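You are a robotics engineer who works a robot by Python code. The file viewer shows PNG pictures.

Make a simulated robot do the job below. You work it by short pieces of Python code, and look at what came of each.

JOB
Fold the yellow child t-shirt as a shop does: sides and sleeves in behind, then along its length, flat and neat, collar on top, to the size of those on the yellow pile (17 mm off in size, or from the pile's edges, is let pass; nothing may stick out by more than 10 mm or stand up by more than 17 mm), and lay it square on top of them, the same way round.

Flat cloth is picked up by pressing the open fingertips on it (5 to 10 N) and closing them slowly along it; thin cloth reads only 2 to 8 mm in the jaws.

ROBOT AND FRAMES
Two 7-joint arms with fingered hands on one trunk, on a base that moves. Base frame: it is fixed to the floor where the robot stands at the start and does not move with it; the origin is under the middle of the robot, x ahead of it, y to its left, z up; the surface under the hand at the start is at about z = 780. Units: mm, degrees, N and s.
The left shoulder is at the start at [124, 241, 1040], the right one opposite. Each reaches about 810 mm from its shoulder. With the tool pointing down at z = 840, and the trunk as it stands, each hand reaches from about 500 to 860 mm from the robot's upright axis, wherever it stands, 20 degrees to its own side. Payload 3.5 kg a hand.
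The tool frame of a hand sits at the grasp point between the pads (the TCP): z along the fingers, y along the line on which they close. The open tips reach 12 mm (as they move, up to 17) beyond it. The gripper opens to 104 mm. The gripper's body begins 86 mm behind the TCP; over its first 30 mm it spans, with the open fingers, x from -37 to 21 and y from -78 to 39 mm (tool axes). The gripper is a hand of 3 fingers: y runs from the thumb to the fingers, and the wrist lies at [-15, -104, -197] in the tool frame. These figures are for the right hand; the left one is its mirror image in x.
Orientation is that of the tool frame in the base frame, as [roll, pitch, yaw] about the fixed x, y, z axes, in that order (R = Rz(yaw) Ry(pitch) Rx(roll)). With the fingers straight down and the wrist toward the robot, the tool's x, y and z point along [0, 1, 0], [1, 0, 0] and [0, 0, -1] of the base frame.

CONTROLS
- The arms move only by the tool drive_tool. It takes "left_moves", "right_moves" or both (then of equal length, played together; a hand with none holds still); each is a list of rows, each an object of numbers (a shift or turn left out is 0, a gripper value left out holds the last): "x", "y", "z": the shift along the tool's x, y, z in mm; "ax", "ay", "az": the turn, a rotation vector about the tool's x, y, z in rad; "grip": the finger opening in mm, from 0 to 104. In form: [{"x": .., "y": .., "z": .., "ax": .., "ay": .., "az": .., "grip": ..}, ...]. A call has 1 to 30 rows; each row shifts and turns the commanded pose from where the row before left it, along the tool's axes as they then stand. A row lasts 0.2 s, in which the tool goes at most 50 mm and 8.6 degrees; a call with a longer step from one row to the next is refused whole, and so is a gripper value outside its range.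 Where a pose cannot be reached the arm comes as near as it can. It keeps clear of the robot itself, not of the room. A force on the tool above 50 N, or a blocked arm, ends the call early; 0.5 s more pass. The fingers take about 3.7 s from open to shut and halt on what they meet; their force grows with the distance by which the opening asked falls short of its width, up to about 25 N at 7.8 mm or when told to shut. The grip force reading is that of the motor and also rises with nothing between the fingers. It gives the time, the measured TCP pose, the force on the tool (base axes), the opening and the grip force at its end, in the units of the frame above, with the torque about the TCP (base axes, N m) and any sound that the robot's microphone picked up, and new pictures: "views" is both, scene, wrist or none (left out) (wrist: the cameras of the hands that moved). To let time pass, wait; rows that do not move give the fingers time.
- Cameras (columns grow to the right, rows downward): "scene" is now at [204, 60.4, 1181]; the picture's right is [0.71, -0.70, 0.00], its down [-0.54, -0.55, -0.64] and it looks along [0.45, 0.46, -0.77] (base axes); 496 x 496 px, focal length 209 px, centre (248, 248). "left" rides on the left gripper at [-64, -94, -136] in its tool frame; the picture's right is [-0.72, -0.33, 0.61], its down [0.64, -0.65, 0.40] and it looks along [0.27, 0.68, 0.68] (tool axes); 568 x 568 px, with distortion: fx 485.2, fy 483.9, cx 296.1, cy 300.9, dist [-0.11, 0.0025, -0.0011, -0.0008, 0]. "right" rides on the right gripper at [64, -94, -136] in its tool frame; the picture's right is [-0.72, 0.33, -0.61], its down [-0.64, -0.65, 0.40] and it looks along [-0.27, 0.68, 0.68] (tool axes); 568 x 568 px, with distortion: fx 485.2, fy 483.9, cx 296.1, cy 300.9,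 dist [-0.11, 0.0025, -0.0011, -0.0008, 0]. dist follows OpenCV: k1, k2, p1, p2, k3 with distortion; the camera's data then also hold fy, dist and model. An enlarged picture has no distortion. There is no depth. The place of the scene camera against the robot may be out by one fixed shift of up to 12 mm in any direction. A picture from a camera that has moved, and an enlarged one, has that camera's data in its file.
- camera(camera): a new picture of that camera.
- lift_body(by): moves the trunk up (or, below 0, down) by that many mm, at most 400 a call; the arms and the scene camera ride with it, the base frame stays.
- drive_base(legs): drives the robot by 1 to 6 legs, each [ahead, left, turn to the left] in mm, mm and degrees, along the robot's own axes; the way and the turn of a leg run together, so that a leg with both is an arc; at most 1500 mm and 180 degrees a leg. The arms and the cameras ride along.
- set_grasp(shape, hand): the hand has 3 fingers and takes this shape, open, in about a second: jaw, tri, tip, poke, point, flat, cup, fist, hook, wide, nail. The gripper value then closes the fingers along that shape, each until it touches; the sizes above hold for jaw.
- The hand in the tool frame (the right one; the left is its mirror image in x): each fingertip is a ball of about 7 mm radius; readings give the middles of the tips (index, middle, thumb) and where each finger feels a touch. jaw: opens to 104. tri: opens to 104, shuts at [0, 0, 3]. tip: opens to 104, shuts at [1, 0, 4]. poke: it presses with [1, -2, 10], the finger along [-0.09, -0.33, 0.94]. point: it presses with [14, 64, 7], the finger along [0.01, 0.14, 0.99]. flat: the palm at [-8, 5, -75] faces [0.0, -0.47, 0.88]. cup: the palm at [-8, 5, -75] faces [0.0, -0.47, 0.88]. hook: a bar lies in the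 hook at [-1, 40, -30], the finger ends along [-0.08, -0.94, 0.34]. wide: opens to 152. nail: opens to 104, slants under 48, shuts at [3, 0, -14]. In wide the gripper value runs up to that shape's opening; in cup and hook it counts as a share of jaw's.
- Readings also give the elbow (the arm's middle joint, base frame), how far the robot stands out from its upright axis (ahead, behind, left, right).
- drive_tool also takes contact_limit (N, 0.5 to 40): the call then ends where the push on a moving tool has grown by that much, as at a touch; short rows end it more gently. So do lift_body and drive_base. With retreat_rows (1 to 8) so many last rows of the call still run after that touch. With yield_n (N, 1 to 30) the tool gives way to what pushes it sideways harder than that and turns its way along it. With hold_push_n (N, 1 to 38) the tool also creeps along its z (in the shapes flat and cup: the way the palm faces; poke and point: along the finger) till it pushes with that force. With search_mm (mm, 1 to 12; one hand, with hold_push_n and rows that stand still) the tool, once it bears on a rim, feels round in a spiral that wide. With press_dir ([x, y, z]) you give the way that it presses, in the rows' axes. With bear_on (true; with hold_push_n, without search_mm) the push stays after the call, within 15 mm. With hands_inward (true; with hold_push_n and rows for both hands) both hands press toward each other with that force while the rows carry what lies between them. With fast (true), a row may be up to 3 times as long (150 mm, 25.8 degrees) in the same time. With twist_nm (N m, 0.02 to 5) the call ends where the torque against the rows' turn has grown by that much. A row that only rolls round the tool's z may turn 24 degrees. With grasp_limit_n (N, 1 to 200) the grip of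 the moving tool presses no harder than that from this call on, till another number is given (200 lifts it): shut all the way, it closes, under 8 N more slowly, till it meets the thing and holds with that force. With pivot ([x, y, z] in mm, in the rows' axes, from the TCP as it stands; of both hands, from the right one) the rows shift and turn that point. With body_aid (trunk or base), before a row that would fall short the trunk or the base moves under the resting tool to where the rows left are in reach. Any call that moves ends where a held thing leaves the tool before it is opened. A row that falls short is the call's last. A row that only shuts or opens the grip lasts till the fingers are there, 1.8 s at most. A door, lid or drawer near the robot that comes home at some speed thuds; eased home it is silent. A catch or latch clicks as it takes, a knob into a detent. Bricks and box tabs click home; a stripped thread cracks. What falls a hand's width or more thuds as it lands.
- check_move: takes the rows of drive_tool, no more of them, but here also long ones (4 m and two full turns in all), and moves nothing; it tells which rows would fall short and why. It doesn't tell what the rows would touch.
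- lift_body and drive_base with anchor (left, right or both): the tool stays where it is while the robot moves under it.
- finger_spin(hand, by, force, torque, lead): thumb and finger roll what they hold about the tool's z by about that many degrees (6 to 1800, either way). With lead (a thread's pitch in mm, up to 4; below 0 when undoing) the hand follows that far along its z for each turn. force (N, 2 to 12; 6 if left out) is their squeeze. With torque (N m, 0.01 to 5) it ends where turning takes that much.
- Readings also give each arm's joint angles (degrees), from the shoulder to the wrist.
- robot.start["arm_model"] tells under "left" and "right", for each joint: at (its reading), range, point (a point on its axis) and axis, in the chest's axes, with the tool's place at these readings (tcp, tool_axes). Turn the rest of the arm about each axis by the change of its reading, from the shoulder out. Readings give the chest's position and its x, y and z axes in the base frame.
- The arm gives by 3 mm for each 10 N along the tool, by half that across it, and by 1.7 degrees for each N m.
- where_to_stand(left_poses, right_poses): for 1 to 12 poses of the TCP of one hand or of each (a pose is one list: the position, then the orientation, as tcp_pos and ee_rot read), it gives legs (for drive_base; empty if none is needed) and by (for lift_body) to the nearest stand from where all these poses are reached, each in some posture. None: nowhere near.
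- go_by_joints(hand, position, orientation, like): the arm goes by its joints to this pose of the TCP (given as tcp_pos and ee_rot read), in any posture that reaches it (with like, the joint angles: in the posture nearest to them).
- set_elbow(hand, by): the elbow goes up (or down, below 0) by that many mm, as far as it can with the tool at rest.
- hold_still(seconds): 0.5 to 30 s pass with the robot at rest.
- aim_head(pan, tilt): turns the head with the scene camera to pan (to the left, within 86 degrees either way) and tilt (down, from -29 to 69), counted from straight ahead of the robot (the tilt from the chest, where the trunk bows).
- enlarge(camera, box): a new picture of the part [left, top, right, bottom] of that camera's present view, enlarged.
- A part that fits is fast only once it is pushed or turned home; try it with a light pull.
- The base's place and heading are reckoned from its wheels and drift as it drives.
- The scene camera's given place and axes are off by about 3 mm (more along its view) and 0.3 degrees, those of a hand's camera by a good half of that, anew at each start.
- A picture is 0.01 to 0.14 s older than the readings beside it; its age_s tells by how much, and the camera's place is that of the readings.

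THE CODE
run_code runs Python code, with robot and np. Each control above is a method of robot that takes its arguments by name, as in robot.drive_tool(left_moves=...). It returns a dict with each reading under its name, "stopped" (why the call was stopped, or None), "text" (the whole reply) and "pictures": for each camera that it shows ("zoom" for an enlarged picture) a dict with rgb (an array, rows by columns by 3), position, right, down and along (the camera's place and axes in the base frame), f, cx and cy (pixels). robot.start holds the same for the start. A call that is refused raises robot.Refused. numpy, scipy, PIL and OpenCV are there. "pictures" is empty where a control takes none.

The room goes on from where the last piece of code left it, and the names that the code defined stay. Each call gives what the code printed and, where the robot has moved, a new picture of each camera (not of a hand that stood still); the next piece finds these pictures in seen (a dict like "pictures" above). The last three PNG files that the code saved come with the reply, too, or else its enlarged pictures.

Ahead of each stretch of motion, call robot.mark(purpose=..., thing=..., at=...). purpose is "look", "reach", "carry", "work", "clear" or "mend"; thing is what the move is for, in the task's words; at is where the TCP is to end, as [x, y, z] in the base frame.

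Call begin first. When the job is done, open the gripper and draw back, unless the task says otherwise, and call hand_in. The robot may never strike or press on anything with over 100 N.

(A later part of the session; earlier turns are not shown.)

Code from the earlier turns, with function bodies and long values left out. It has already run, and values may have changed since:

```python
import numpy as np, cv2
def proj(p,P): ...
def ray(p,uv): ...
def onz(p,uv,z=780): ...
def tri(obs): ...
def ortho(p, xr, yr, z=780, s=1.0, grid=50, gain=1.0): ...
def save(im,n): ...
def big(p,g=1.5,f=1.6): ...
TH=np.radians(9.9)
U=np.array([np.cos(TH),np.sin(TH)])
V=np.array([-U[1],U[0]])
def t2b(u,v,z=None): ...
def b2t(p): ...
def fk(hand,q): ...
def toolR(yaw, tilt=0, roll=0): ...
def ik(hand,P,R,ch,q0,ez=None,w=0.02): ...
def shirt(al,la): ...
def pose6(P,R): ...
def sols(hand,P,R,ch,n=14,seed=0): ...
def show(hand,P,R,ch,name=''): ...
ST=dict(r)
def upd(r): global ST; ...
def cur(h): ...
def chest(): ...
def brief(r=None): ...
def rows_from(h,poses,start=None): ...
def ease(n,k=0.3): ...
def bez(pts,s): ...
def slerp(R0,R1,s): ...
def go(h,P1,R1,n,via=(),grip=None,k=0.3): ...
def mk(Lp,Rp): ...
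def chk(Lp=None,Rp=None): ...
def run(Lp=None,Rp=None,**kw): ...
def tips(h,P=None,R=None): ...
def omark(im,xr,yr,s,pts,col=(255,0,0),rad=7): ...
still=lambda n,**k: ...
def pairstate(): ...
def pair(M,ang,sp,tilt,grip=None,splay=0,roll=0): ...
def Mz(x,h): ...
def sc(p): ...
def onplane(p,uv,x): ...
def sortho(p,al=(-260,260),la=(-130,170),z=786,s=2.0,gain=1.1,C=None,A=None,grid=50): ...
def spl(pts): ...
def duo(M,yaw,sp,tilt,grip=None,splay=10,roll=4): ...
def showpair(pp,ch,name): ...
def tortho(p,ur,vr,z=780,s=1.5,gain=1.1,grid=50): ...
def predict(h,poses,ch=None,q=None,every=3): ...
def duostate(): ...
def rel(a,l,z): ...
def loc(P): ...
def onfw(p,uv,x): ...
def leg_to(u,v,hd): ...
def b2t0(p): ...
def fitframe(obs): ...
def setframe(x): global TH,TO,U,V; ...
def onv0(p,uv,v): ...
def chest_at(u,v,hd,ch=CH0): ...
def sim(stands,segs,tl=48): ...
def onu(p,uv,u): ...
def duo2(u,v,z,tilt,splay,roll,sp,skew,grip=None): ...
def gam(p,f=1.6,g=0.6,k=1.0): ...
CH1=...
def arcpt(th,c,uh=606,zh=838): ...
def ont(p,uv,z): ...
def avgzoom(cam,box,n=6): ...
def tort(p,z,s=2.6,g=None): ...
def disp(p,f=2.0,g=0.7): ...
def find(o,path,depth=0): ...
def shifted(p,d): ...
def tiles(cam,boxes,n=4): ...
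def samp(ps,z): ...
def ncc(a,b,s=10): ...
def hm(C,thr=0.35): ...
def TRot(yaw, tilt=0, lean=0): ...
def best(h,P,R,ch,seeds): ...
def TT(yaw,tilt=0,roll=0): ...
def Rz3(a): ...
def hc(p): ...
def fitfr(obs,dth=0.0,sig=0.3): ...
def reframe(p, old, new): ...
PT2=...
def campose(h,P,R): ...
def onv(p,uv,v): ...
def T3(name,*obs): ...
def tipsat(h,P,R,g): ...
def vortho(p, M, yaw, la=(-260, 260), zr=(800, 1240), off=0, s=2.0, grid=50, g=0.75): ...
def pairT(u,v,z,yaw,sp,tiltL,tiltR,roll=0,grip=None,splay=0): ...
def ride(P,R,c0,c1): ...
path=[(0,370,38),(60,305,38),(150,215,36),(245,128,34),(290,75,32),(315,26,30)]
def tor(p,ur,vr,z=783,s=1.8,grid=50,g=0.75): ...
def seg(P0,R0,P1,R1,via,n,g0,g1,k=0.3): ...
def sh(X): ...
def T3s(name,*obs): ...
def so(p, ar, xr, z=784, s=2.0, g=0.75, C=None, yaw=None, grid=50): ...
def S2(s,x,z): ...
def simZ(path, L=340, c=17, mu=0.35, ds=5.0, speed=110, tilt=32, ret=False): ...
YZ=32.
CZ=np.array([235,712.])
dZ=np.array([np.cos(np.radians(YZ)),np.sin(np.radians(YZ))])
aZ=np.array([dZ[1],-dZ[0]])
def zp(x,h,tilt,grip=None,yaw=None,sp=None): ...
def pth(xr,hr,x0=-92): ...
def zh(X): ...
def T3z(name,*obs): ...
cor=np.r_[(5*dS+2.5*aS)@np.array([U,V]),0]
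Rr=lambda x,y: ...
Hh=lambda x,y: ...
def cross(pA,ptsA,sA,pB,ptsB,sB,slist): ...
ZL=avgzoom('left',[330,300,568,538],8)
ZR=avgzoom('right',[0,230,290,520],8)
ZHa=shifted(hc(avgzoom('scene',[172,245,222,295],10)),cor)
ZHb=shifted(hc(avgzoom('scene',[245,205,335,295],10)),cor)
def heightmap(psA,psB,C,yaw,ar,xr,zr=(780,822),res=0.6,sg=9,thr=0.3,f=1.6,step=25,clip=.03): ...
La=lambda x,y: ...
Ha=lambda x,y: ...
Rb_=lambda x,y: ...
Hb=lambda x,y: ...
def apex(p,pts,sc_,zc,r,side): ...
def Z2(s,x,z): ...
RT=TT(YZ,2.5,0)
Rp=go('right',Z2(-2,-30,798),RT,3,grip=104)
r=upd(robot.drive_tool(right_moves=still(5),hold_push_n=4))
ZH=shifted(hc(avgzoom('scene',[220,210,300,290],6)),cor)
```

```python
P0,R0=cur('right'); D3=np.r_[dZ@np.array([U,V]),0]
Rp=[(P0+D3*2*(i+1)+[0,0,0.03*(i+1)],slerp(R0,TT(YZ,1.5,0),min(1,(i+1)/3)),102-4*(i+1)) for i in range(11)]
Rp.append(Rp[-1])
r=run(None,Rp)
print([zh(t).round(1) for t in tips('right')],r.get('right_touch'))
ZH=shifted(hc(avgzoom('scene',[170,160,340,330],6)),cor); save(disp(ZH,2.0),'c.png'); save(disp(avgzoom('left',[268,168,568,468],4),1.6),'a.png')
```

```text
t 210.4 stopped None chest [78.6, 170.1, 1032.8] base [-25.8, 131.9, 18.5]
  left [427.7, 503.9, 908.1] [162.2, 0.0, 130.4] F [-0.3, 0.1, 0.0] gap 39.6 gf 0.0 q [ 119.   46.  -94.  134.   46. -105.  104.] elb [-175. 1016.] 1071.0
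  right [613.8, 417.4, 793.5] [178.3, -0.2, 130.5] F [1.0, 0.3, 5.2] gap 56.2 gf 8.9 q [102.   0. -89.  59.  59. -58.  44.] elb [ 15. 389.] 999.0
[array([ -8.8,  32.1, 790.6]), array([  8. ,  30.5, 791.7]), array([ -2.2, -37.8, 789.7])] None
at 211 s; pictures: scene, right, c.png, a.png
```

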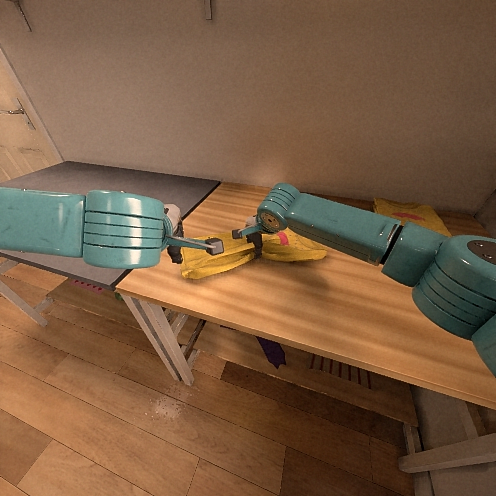

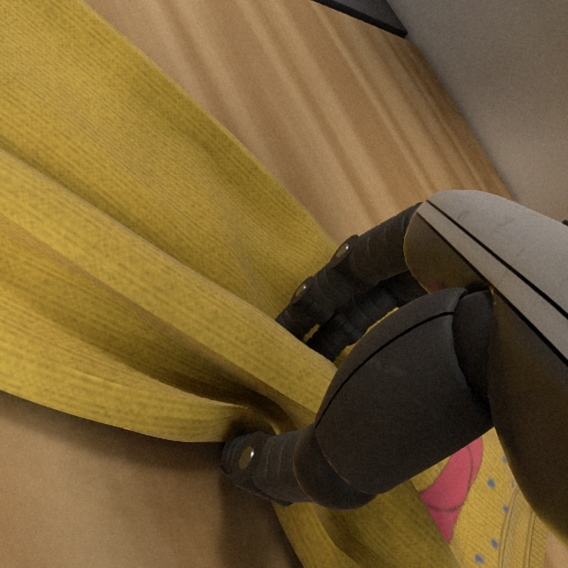

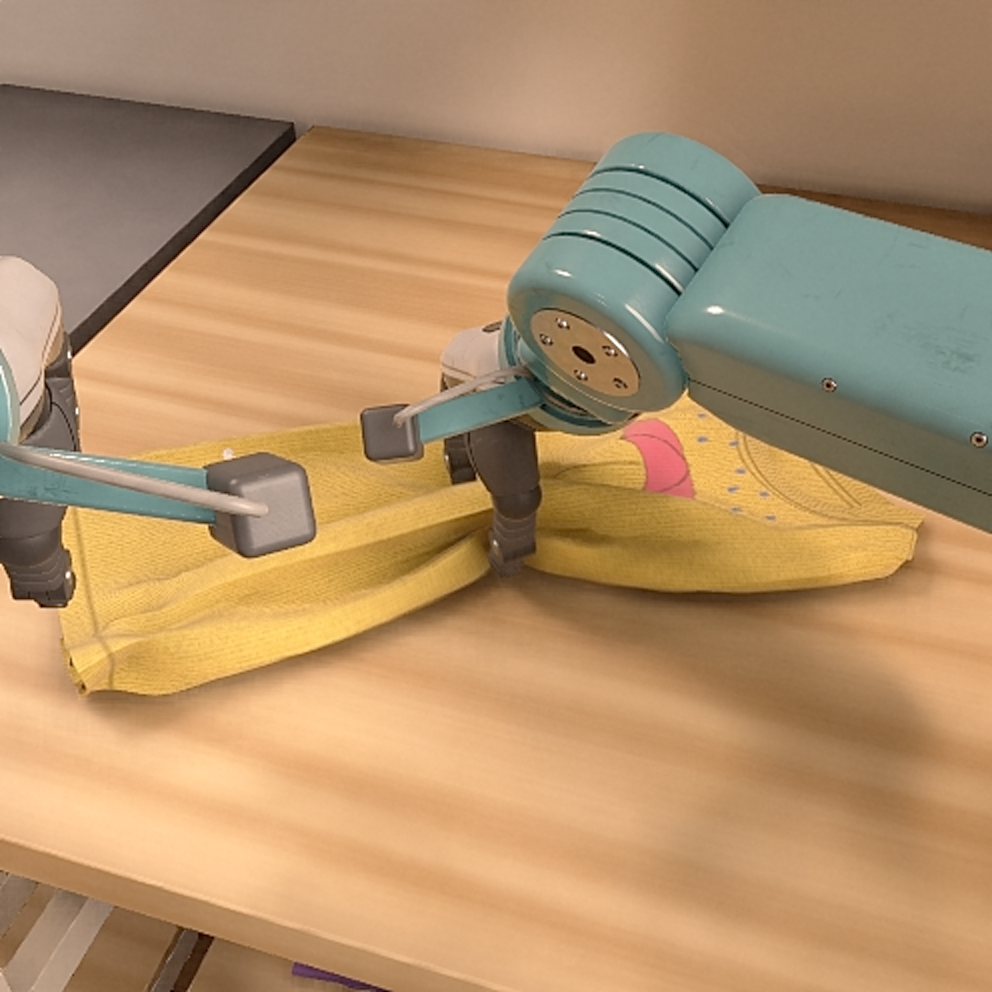

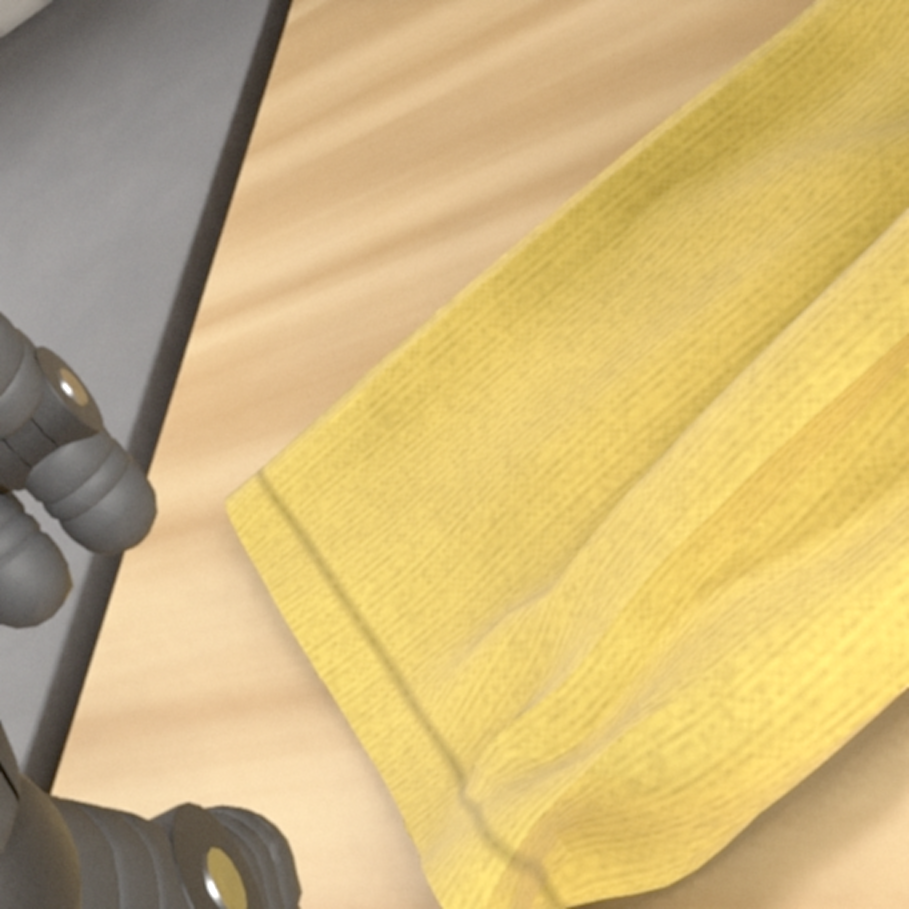

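```python
RT=TT(YZ,0,0)
W=[(-2,-5,798,58),(-2,-9,803,62),(-2,-18,806,64),(-2,-32,806,64),(-2,-47,806,64),(-2,-62,806,64),(-2,-76,807,64),(-2,-87,812,64),(0,-94,828,62),(4,-95,855,60),(10,-92,882,58),(14,-90,898,56),(15,-89,903,56)]
Rp=[(Z2(s,x,z),RT,g) for s,x,z,g in W]
chk(None,Rp)
robot.mark(purpose='work',thing='side fold of the yellow child t-shirt',at=[float(x) for x in Rp[-1][0]])
r=run(None,Rp)
ZH=shifted(hc(avgzoom('scene',[160,150,350,340],6)),cor); FL_=avgzoom('left',[0,0,568,568],4); FR_=avgzoom('right',[0,0,568,568],4)
save(np.hstack([disp(FL_,1.6),disp(FR_,1.6)]),'a.png'); save(disp(ZH,2.0),'c.png')
```

```text
right_moves max step 27.8 mm 1.7 deg
every row is in reach
right fingertips at the last pose, as now bent (base frame): [[585.0, 377.0, 897.0], [596.0, 364.0, 898.0], [545.0, 335.0, 898.0]]
t 214.4 stopped None chest [79.0, 170.2, 1032.3] base [-25.9, 131.9, 18.5]
  left [427.9, 504.0, 908.0] [162.2, 0.0, 130.4] F [-0.6, 0.1, 0.1] gap 39.6 gf 0.0 q [ 120.   46.  -94.  134.   46. -105.  104.] elb [-175. 1016.] 1071.0
  right [563.6, 351.4, 901.1] [-179.6, 0.2, 130.0] F [0.2, -0.1, -1.1] gap 55.2 gf 0.2 q [113.  14. -84.  86.  66. -75.  53.] elb [ 26. 315.] 1058.0
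at 214 s; pictures: scene, right, a.png, c.png
```

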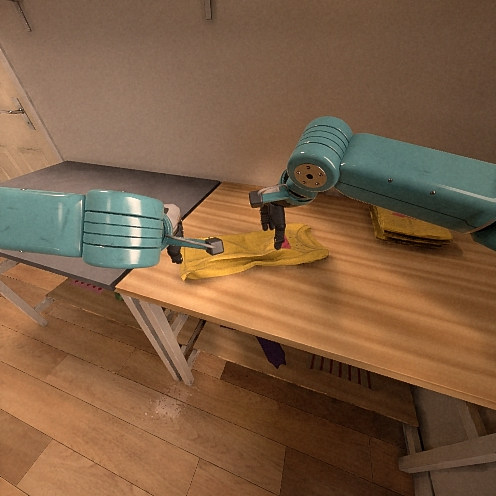

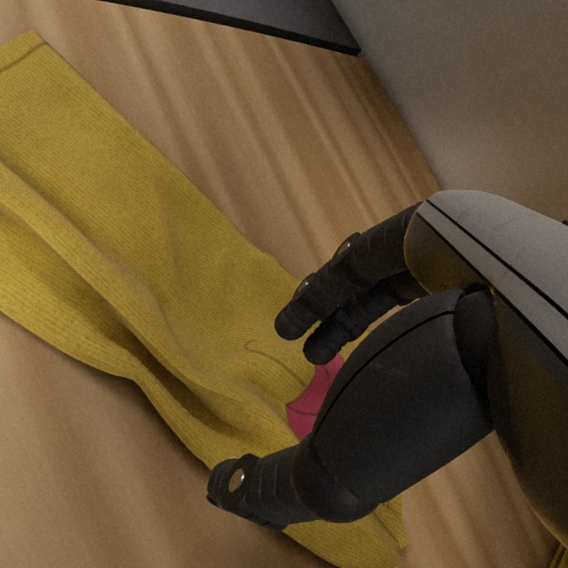

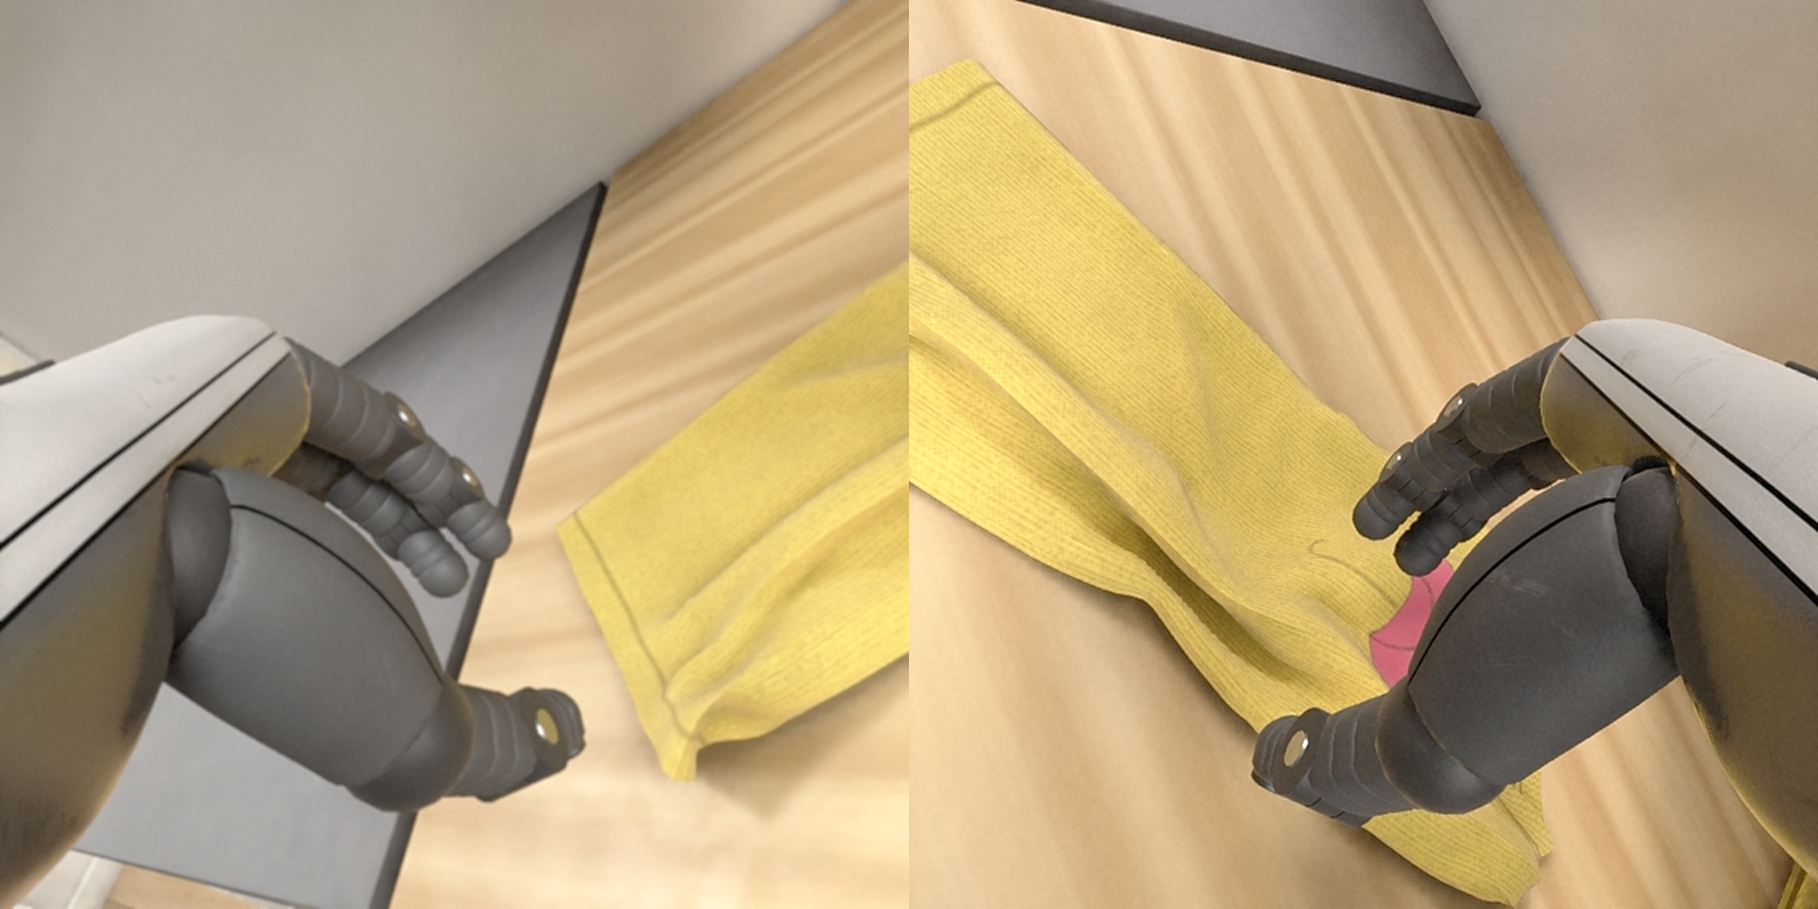

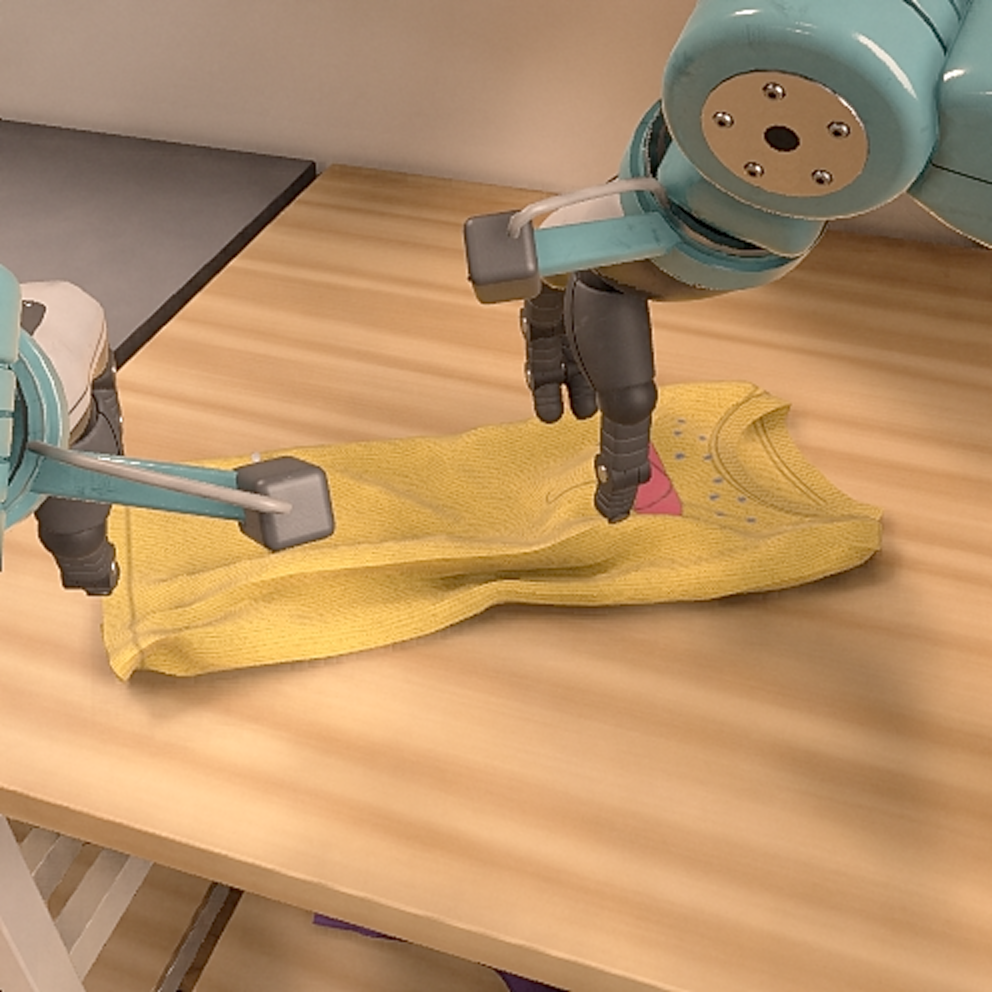

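```python
save(so(ZH,(-260,260),(-130,170),z=789,C=CZ,yaw=YZ,grid=25),'b.png')
S2_=(-378,540,19); ch=chest_at(*S2_,CH1); c0=chest()
for h in('left','right'):
    P1,R1=ride(*cur(h),c0,ch); e,_=ride(np.array(ST[h+'_elbow']),np.eye(3),c0,ch); print(h,zh(P1).round(),'elbow',b2t(e).round())
predict('left',[(Z2(-180,88,795),TT(YZ))],ch=ch); predict('right',[(Z2(160,85,795),TT(YZ))],ch=ch)
M0=np.array([125,615.])
pl=[pairT(*(M0+x*dZ),780+h,YZ,340,t,t) for x,h,t in path]
predict('left',[p[0] for p in pl],ch=ch,every=1); predict('right',[p[1] for p in pl],ch=ch,every=1); print(leg_to(*S2_))
```

```text
left [-255.  -31.  908.] elbow [-183. 1069.]
right [-53.   5. 901.] elbow [120. 406.]
  left 0 [106.  31. -94.  89.  53. -75.  78.] err 0 elb [-116. 1021.] 1017
  right 0 [102.  26. -85.  61.  68. -56.  27.] err 0 elb [124. 345.] 998
  left 0 [ 160.   20.  -84.  125.   74. -113.  106.] err 0 elb [-189.  940.] 1259
  left 1 [ 151.   23.  -94.  129.   61. -108.  110.] err 0 elb [-161.  964.] 1223
  left 2 [ 139.   25. -108.  122.   42.  -96.  110.] err 0 elb [-133.  989.] 1166
  left 3 [ 127.   24. -117.  104.   30.  -80.  109.] err 0 elb [-107.  994.] 1109
  left 4 [ 120.   22. -119.   92.   27.  -71.  109.] err 0 elb [-91. 986.] 1075
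  left 5 [ 114.   19. -120.   81.   25.  -64.  109.] err 0 elb [-80. 975.] 1044
  right 0 [128.  72. -61. 126.  71. -70.  47.] err 0 elb [ 13. 125.] 1079
  right 1 [117.  69. -68. 125.  56. -60.  52.] err 0 elb [ 32. 138.] 1058
  right 2 [105.  59. -74. 112.  40. -50.  55.] err 0 elb [ 72. 182.] 1026
  right 3 [ 98.  44. -78.  87.  33. -38.  53.] err 0 elb [106. 253.] 991
  right 4 [ 96.  34. -80.  69.  35. -29.  49.] err 0 elb [117. 303.] 976
  right 5 [ 95.  26. -84.  53.  41. -21.  43.] err 0 elb [119. 345.] 964
[71.91995620695683, 3.249070533928218, 8.698284227514016]
at 214 s; pictures: b.png
```

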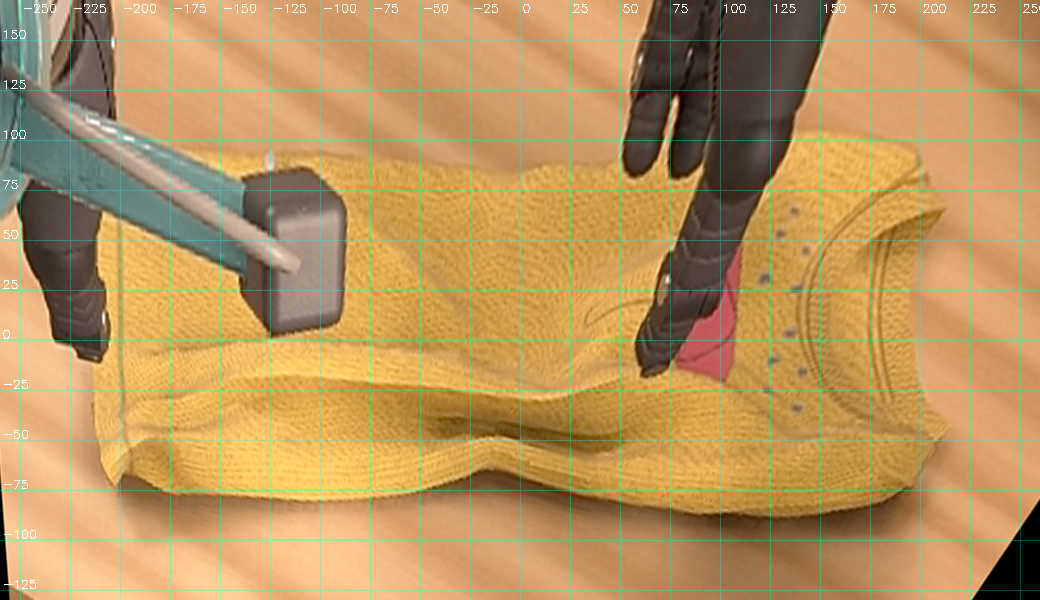

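```python
robot.mark(purpose='mend',thing='yellow child t-shirt',at=[float(x) for x in Z2(-10,85,825)])
r=upd(robot.drive_base(legs=[leg_to(*S2_)])); brief(r)
Hs=hc(robot.camera(camera='scene')['pictures']['scene']); uv=proj(Hs,t2b(480,280,820)); print(uv)
B4=hc(avgzoom('scene',[min(496-110,int(uv[0])-55),int(uv[1])-55,min(496,int(uv[0])+55),int(uv[1])+55],6)); im=disp(B4,2.0)
for n_,q in PT2.items():
    p_=proj(B4,t2b(*q))*2.0; cv2.circle(im,tuple(int(x) for x in p_),3,(0,0,255),1); print(n_,p_.round())
save(im,'b.png')
```

```text
t 215.7 stopped None chest [138.0, 216.0, 1032.3] base [35.4, 167.6, 26.8]
  left [433.6, 597.9, 907.5] [162.2, 0.0, 138.9] F [-0.1, 0.0, 0.0] gap 39.6 gf 0.1 q [ 120.   46.  -94.  134.   46. -105.  104.] elb [-182. 1072.] 1071.0
  right [590.3, 467.0, 900.2] [-179.5, 0.2, 138.5] F [0.4, 0.1, -0.6] gap 55.4 gf 0.1 q [113.  14. -84.  86.  66. -75.  53.] elb [120. 409.] 1058.0
[481.  254.1]
NL [579. 556.]
NR [1469.  768.]
FL [450. 194.]
FR [1147.  337.]
botNL [462. 637.]
midNL [561. 617.]
midNR [1423.  821.]
botFL [382. 281.]
topNL [576. 558.]
topNR [1470.  770.]
at 216 s; pictures: scene, right, left, b.png
```

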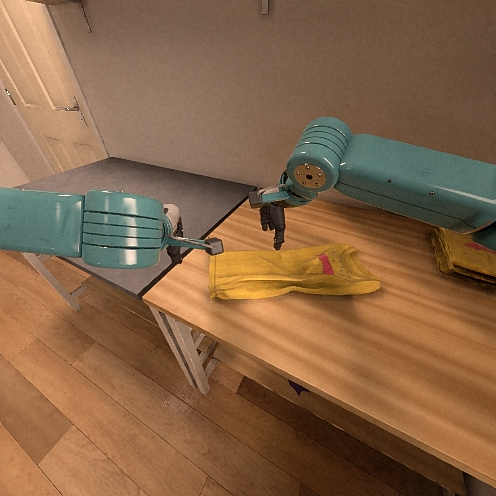

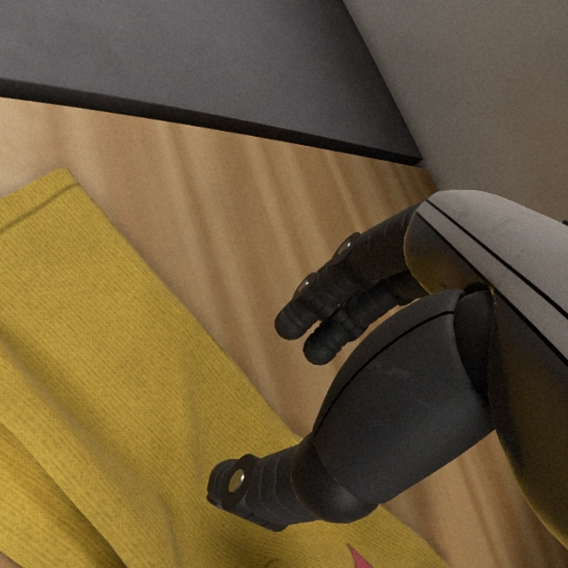

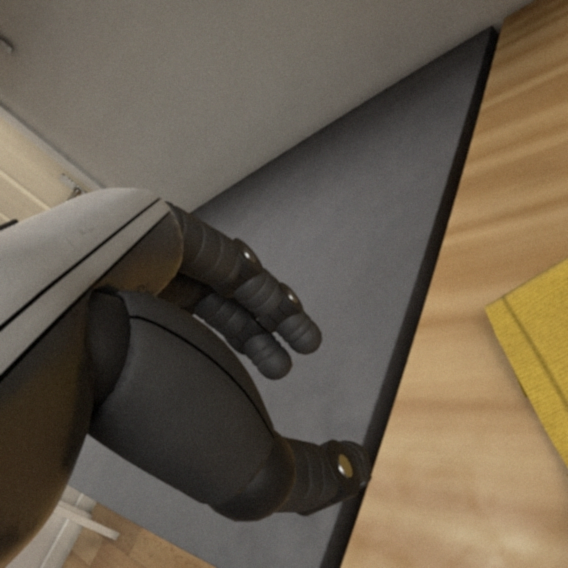

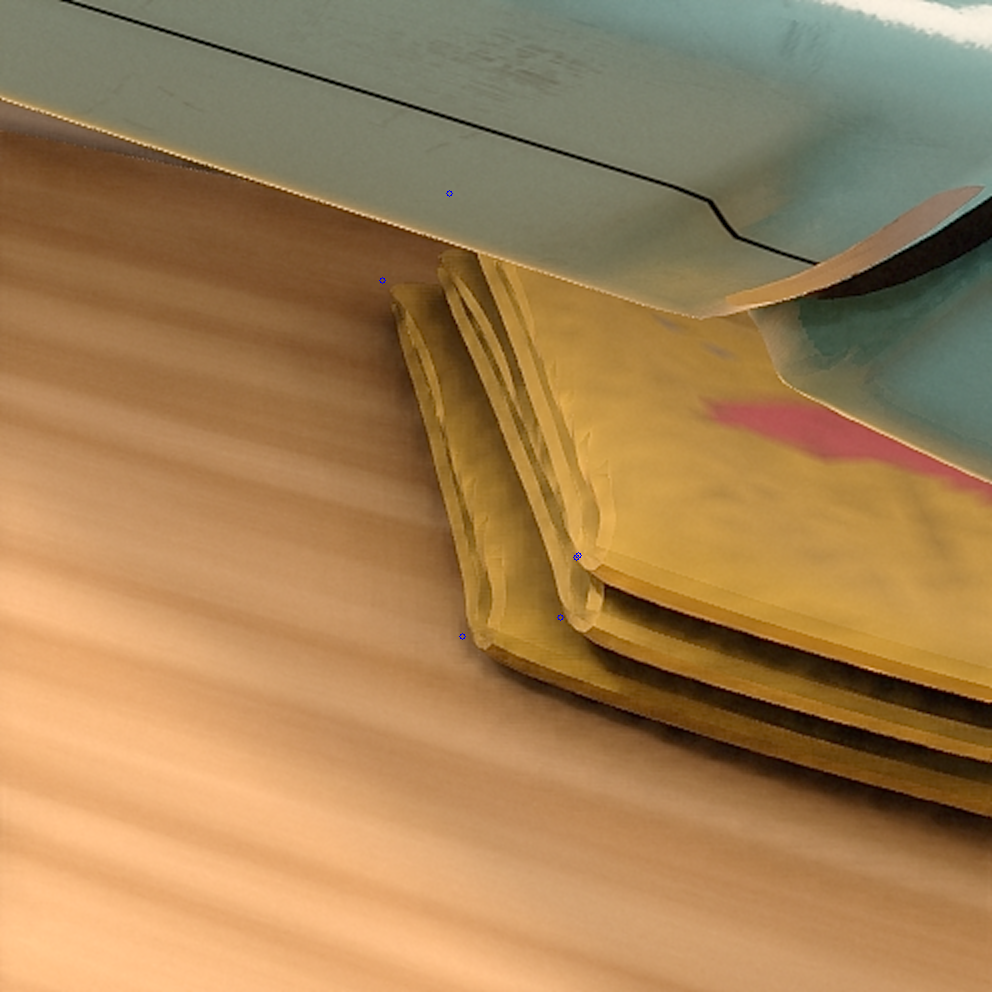

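```python
obs=[(B4,np.array(uv)/2.0,PT2[n_]) for n_,uv in {'topNL':(598,567),'midNL':(584,625),'botNL':(484,645),'botFL':(390,290)}.items()]
setframe(fitfr(obs,dth=-0.35,sig=0.1))
n=11
Lp=go('left',Z2(-180,84,822),TT(YZ),n,via=[Z2(-200,60,890)],grip=48); Rp=go('right',Z2(160,84,822),TT(YZ),n,via=[Z2(120,65,895)],grip=48)
chk(Lp,Rp)
robot.mark(purpose='mend',thing='yellow child t-shirt',at=[float(x) for x in Z2(-10,84,822)])
r=run(Lp,Rp)
FL_=avgzoom('left',[0,0,568,568],4); FR_=avgzoom('right',[0,0,568,568],4)
a_,b_=so(FL_,(-250,250),(-60,170),z=789,C=CZ,yaw=YZ,grid=25),so(FR_,(-250,250),(-60,170),z=791,C=CZ,yaw=YZ,grid=25); save(np.hstack([a_[:,:480],b_[:,480:]]),'a.png')
```

```text
fit [ 486.6 -320.2] 7.91 res 1.9
left_moves max step 21.1 mm 2.3 deg
right_moves max step 35.2 mm 1.0 deg
every row is in reach
left fingertips at the last pose, as now bent (base frame): [[595.0, 622.0, 818.0], [584.0, 635.0, 818.0], [549.0, 591.0, 819.0]]
right fingertips at the last pose, as now bent (base frame): [[811.0, 375.0, 818.0], [822.0, 362.0, 818.0], [761.0, 325.0, 819.0]]
t 218.6 stopped None chest [138.0, 215.9, 1032.3] base [35.7, 167.8, 26.8]
  left [570.2, 609.7, 821.9] [-179.9, -0.2, 130.0] F [0.0, 0.1, 0.0] gap 46.8 gf 0.0 q [110.  30. -94.  90.  56. -77.  77.] elb [-116. 1024.] 1034.0
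  right [788.6, 348.8, 822.2] [180.0, -0.1, 129.9] F [-0.2, -0.1, 0.2] gap 48.2 gf 0.1 q [103.  28. -82.  64.  68. -59.  27.] elb [128. 341.] 1007.0
at 219 s; pictures: scene, right, left, a.png
```

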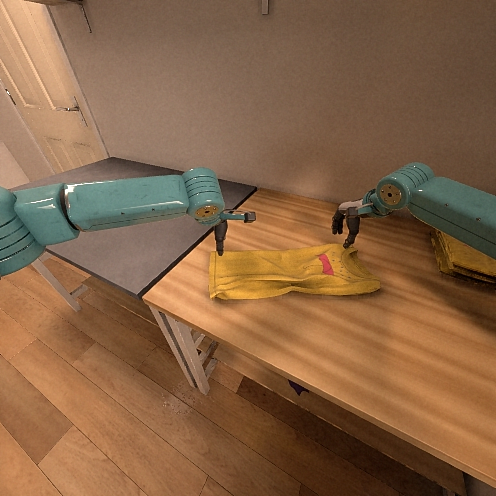

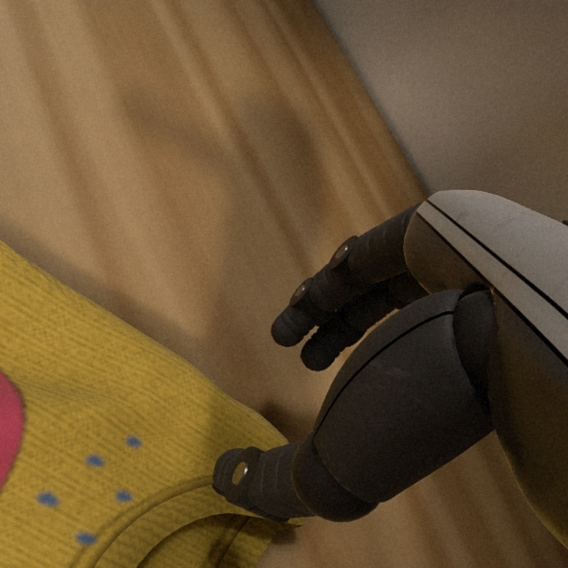

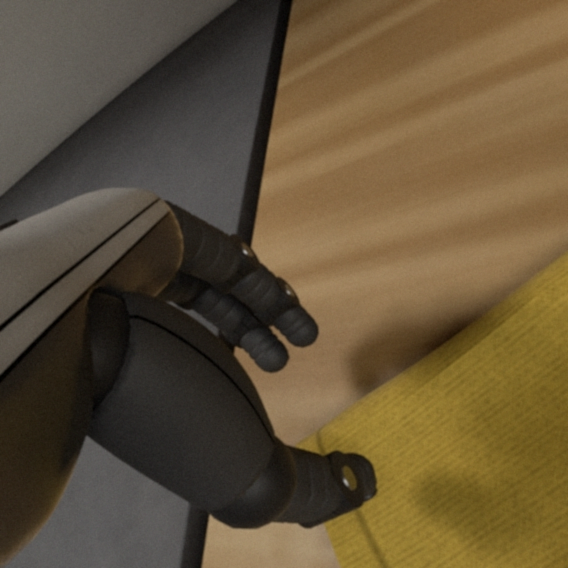

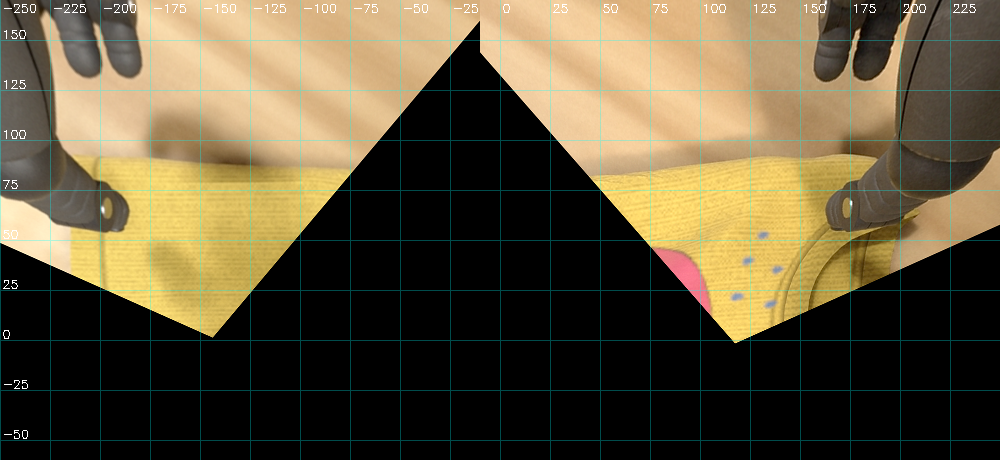

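```python
Lp=go('left',Z2(-184,76,799),TT(YZ,-2.5),3,grip=48); Rp=go('right',Z2(153,77,799),TT(YZ,-2.5),3,grip=48)
robot.mark(purpose='mend',thing='yellow child t-shirt',at=[float(x) for x in Z2(-15,76,794)])
r=run(Lp,Rp)
r=upd(robot.drive_tool(left_moves=still(4),right_moves=still(4),hold_push_n=6)); brief(r)
gs=list(np.arange(44,0,-4.0))+[0,0]
rows=[dict(grip=round(float(g),1)) for g in gs]
r=upd(robot.drive_tool(left_moves=rows,right_moves=rows,hold_push_n=6,grasp_limit_n=15)); brief(r)
print(ST['left_fingertips'],ST['right_fingertips'])
```

```text
t 219.6 stopped None chest [138.1, 216.0, 1032.2] base [35.7, 167.8, 26.8]
  left [562.0, 607.1, 798.5] [-177.7, 0.0, 130.0] F [0.2, 0.2, 0.3] gap 46.8 gf 0.1 q [107.  31. -94.  90.  56. -76.  78.] elb [-118. 1026.] 1022.0
  right [778.9, 349.2, 798.6] [-177.6, 0.0, 129.8] F [0.5, 0.2, -0.4] gap 48.2 gf 0.1 q [101.  27. -83.  64.  68. -60.  28.] elb [127. 346.] 998.0
t 220.6 stopped None chest [137.4, 215.6, 1032.6] base [35.7, 167.8, 26.8]
  left [561.6, 606.8, 794.0] [-177.7, 0.1, 130.0] F [0.2, 0.3, 5.0] gap 48.0 gf 0.0 q [107.  31. -94.  90.  55. -76.  78.] elb [-118. 1026.] 1019.0
  right [778.2, 349.4, 793.1] [-177.8, 0.0, 129.9] F [1.6, 0.0, 5.7] gap 48.2 gf 0.1 q [101.  27. -83.  64.  67. -59.  28.] elb [127. 346.] 995.0
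t 224.6 stopped None chest [137.0, 215.4, 1032.4] base [35.7, 167.8, 26.8]
  left [561.5, 605.6, 793.2] [-177.8, 0.2, 130.0] F [-0.4, -1.2, 6.1] gap 12.4 gf 14.7 q [107.  31. -94.  90.  55. -76.  78.] elb [-117. 1026.] 1018.0
  right [777.2, 349.4, 792.6] [-177.8, -0.1, 129.9] F [-0.8, 0.5, 5.9] gap 11.6 gf 15.1 q [101.  27. -83.  64.  67. -59.  28.] elb [127. 345.] 994.0
[[-6.6, 11.4, 3.7], [11.5, 13.2, 3.3], [-1.0, -6.9, 1.2]] [[7.0, 9.8, 2.2], [-10.1, 11.9, 3.0], [1.1, -7.2, 0.7]]
at 225 s; pictures: scene, right, left
```

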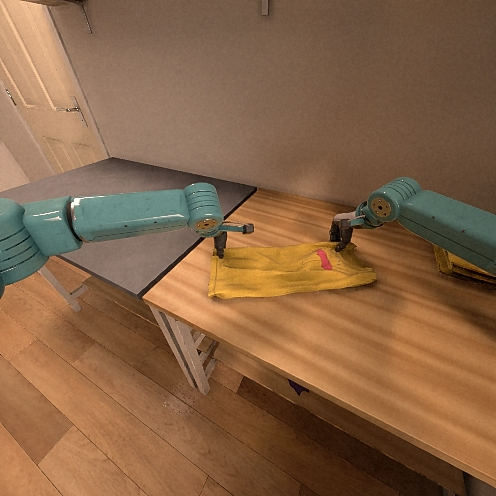

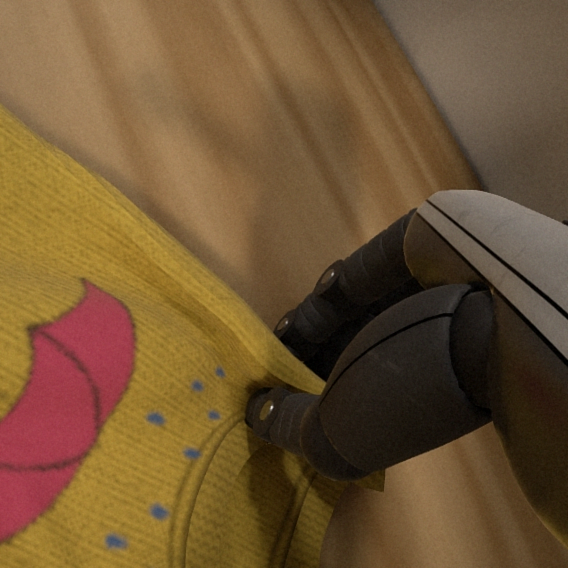

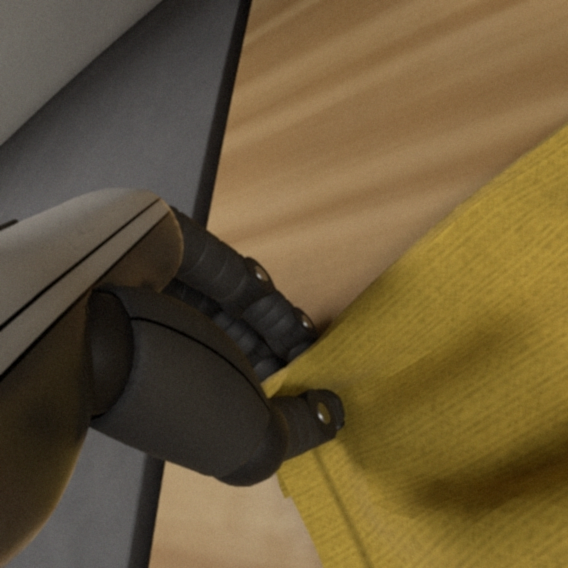

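```python
M,yw,sp=duostate(); Mu=b2t(M); print(Mu,yw-np.degrees(TH),sp)
SP2=float(sp)-1; M0=np.array([132,625.])
S=spl([np.r_[Mu,M[2]-3],np.r_[Mu+[-8,-8],870],np.r_[Mu+[-45,-42],980],np.r_[Mu+[-105,-95],1085],np.r_[M0,1128]])
Lp=[];Rp=[]
for s in ease(17,0.3):
    l,r_=pairT(*S(s),YZ,SP2,-2.5+42.5*min(1,s*1.15),-2.5+42.5*min(1,s*1.15)); Lp.append(l); Rp.append(r_)
chk(Lp,Rp); predict('left',Lp,every=6); predict('right',Rp,every=6)
```

```text
[290.8 765. ] 32.18421110931825 334.91033128286745
left_moves max step 31.8 mm 3.7 deg
right_moves max step 31.8 mm 3.7 deg
left hand would fall short: row 16, 17 (row 16: the arm would meet the robot's body; short by 9.0 mm and 0.0 degrees; the last pose is in reach with the trunk moved by 50.0 mm; with body_aid the robot looks for a place from which the rows are in reach)
left fingertips at the last pose, as now bent (base frame): [[436.0, 448.0, 1129.0], [426.0, 462.0, 1131.0], [421.0, 443.0, 1119.0]]
right fingertips at the last pose, as now bent (base frame): [[643.0, 200.0, 1128.0], [655.0, 188.0, 1130.0], [635.0, 187.0, 1119.0]]
  left 5 [118.  34. -91. 108.  50. -89.  87.] err 0 elb [-133. 1034.] 1073
  left 11 [ 136.   27.  -84.  126.   51. -112.   97.] err 0 elb [-136.  999.] 1161
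  left 16 [ 157.   20.  -86.  129.   70. -113.  110.] err 0 elb [-180.  944.] 1251
  right 5 [108.  41. -79.  90.  59. -61.  41.] err 0 elb [115. 272.] 1031
  right 11 [116.  62. -68. 120.  55. -64.  52.] err 0 elb [ 61. 172.] 1060
  right 16 [122.  74. -61. 131.  65. -67.  51.] err 0 elb [ 14. 125.] 1067
at 225 s; pictures: scene
```

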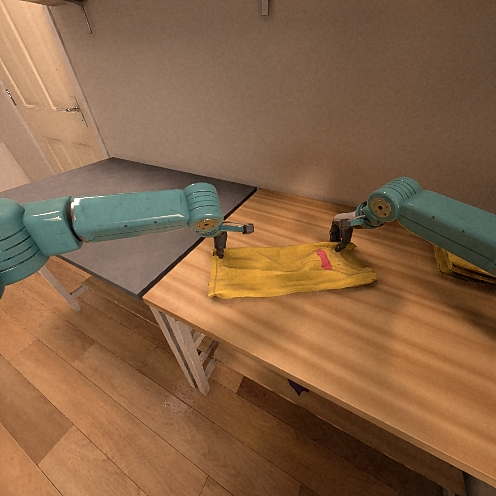

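```python
M0=np.array([170,645.])
S=spl([np.r_[Mu,M[2]-3],np.r_[Mu+[-6,-6],870],np.r_[Mu+[-35,-35],980],np.r_[Mu+[-82,-82],1085],np.r_[M0,1128]])
Lp=[];Rp=[]
for s in ease(16,0.3):
    t=-2.5+40.5*min(1,s*1.15); l,r_=pairT(*S(s),YZ,SP2,t,t); Lp.append(l); Rp.append(r_)
a=mk(Lp,Rp); txt=robot.check_move(**a)['text']; print(txt)
if txt.startswith('every'):
    robot.mark(purpose='mend',thing='yellow child t-shirt',at=[float(x) for x in t2b(*M0,1128)])
    r=run(Lp,Rp)
    ZH=hc(avgzoom('scene',[20,0,450,430],3)); M,yw,sp=duostate(); print(b2t(M),M[2]); save(vortho(ZH,M,yw,off=18,zr=(770,1190)),'a.png')
```

```text
every row is in reach
left fingertips at the last pose, as now bent (base frame): [[471.0, 474.0, 1129.0], [461.0, 488.0, 1130.0], [456.0, 468.0, 1120.0]]
right fingertips at the last pose, as now bent (base frame): [[678.0, 225.0, 1128.0], [690.0, 213.0, 1129.0], [670.0, 212.0, 1119.0]]
t 228.4 stopped None chest [138.0, 216.0, 1032.3] base [35.7, 167.8, 26.8]
  left [459.0, 471.4, 1124.3] [142.3, -0.2, 129.6] F [-0.4, -0.2, 0.2] gap 12.0 gf 14.2 q [ 151.   22.  -87.  124.   63. -110.  102.] elb [-165.  965.] 1227.0
  right [674.4, 215.0, 1124.5] [142.3, 0.1, 130.0] F [0.4, -0.4, -1.3] gap 7.6 gf 15.0 q [121.  67. -63. 122.  63. -66.  48.] elb [ 42. 151.] 1071.0
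[170.7 646.1] 1124.4
at 229 s; pictures: scene, right, left, a.png
```

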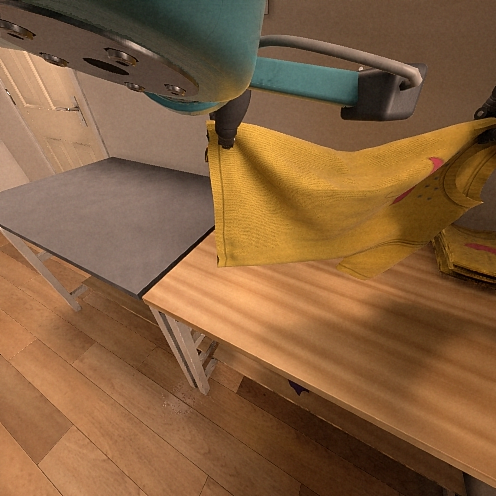

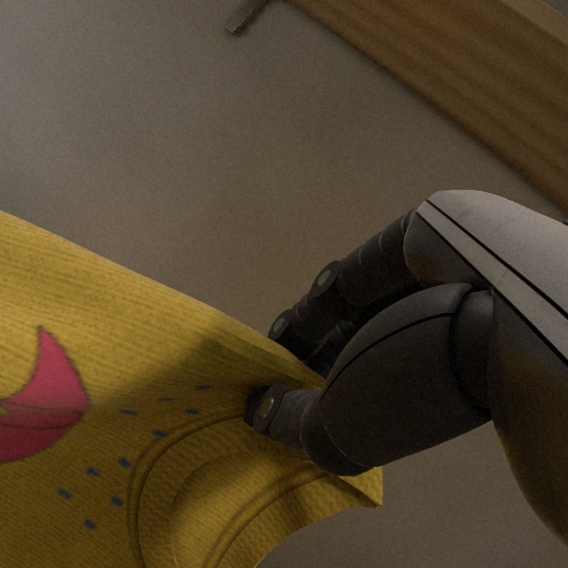

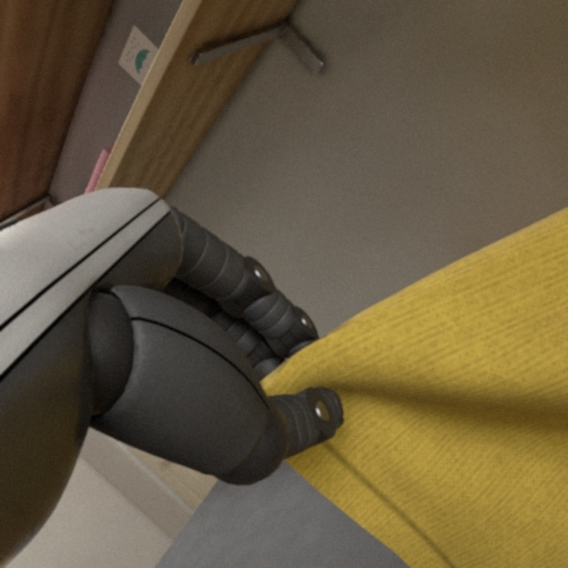

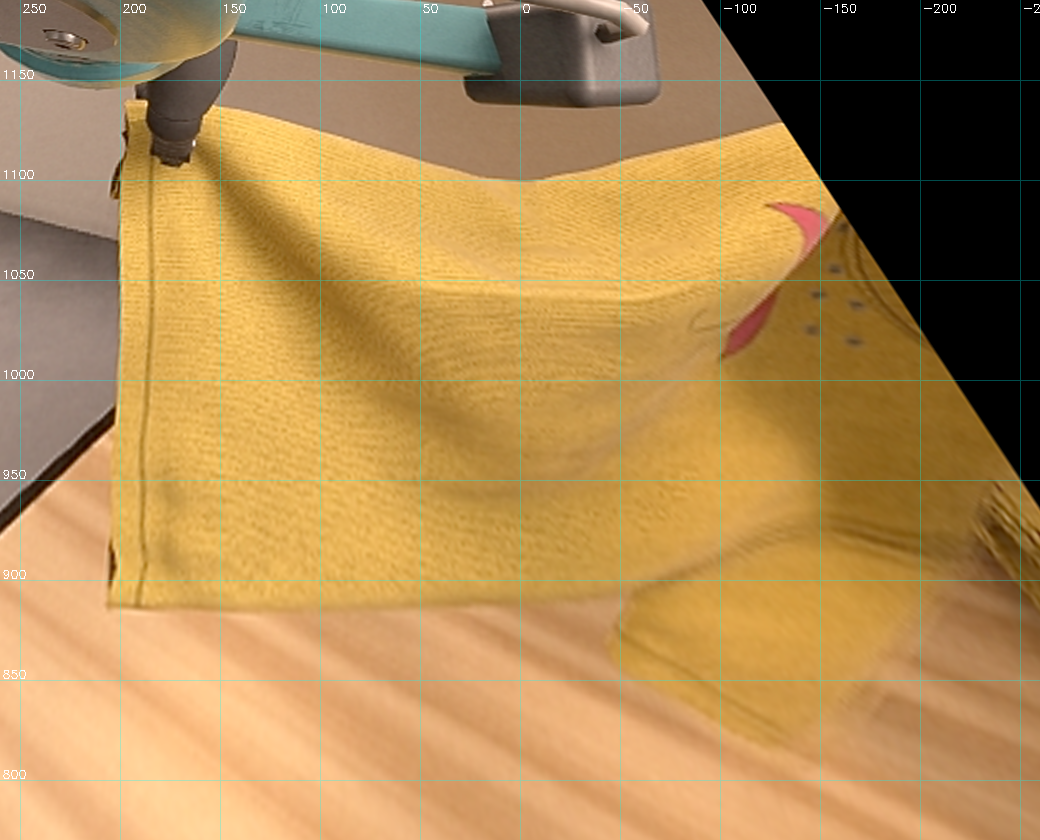

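```python
S=spl([(0,344),(4,320),(22,296),(112,210),(208,120),(264,68),(302,27)]); Lp=[];Rp=[]
for s in ease(20,0.22):
    x,h=S(s); t=38-8*s; l,r_=pairT(*(M0+x*dZ),780+h,YZ,SP2+8*min(1,3*s),t,t); Lp.append(l); Rp.append(r_)
txt=robot.check_move(**mk(Lp,Rp))['text']; print(txt)
if txt.startswith('every'):
    robot.mark(purpose='mend',thing='yellow child t-shirt',at=[float(x) for x in t2b(*(M0+302*dZ),807)])
    r=run(Lp,Rp)
    ZH=hc(avgzoom('scene',[170,130,430,390],6)); save(disp(ZH,2.0),'a.png'); save(so(ZH,(-260,280),(-150,260),z=784,C=CZ,yaw=YZ,grid=25,s=1.8),'b.png')
```

```text
every row is in reach
left fingertips at the last pose, as now bent (base frame): [[701.0, 669.0, 811.0], [691.0, 683.0, 811.0], [686.0, 663.0, 804.0]]
right fingertips at the last pose, as now bent (base frame): [[912.0, 416.0, 808.0], [924.0, 402.0, 810.0], [904.0, 401.0, 803.0]]
t 234.3 stopped None chest [137.9, 215.8, 1032.4] base [35.7, 167.8, 26.8]
  left [689.2, 666.5, 808.1] [149.8, 0.0, 129.8] F [-0.7, 0.0, 0.4] gap 12.0 gf 14.3 q [ 111.   16. -117.   68.   26.  -56.  103.] elb [-71. 966.] 1028.0
  right [908.0, 403.6, 807.0] [150.2, -0.2, 129.7] F [0.1, -0.2, 0.0] gap 7.6 gf 14.6 q [ 96.  11. -82.  23.  82. -15.  -2.] elb [115. 427.] 970.0
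at 234 s; pictures: scene, right, left, a.png, b.png
```

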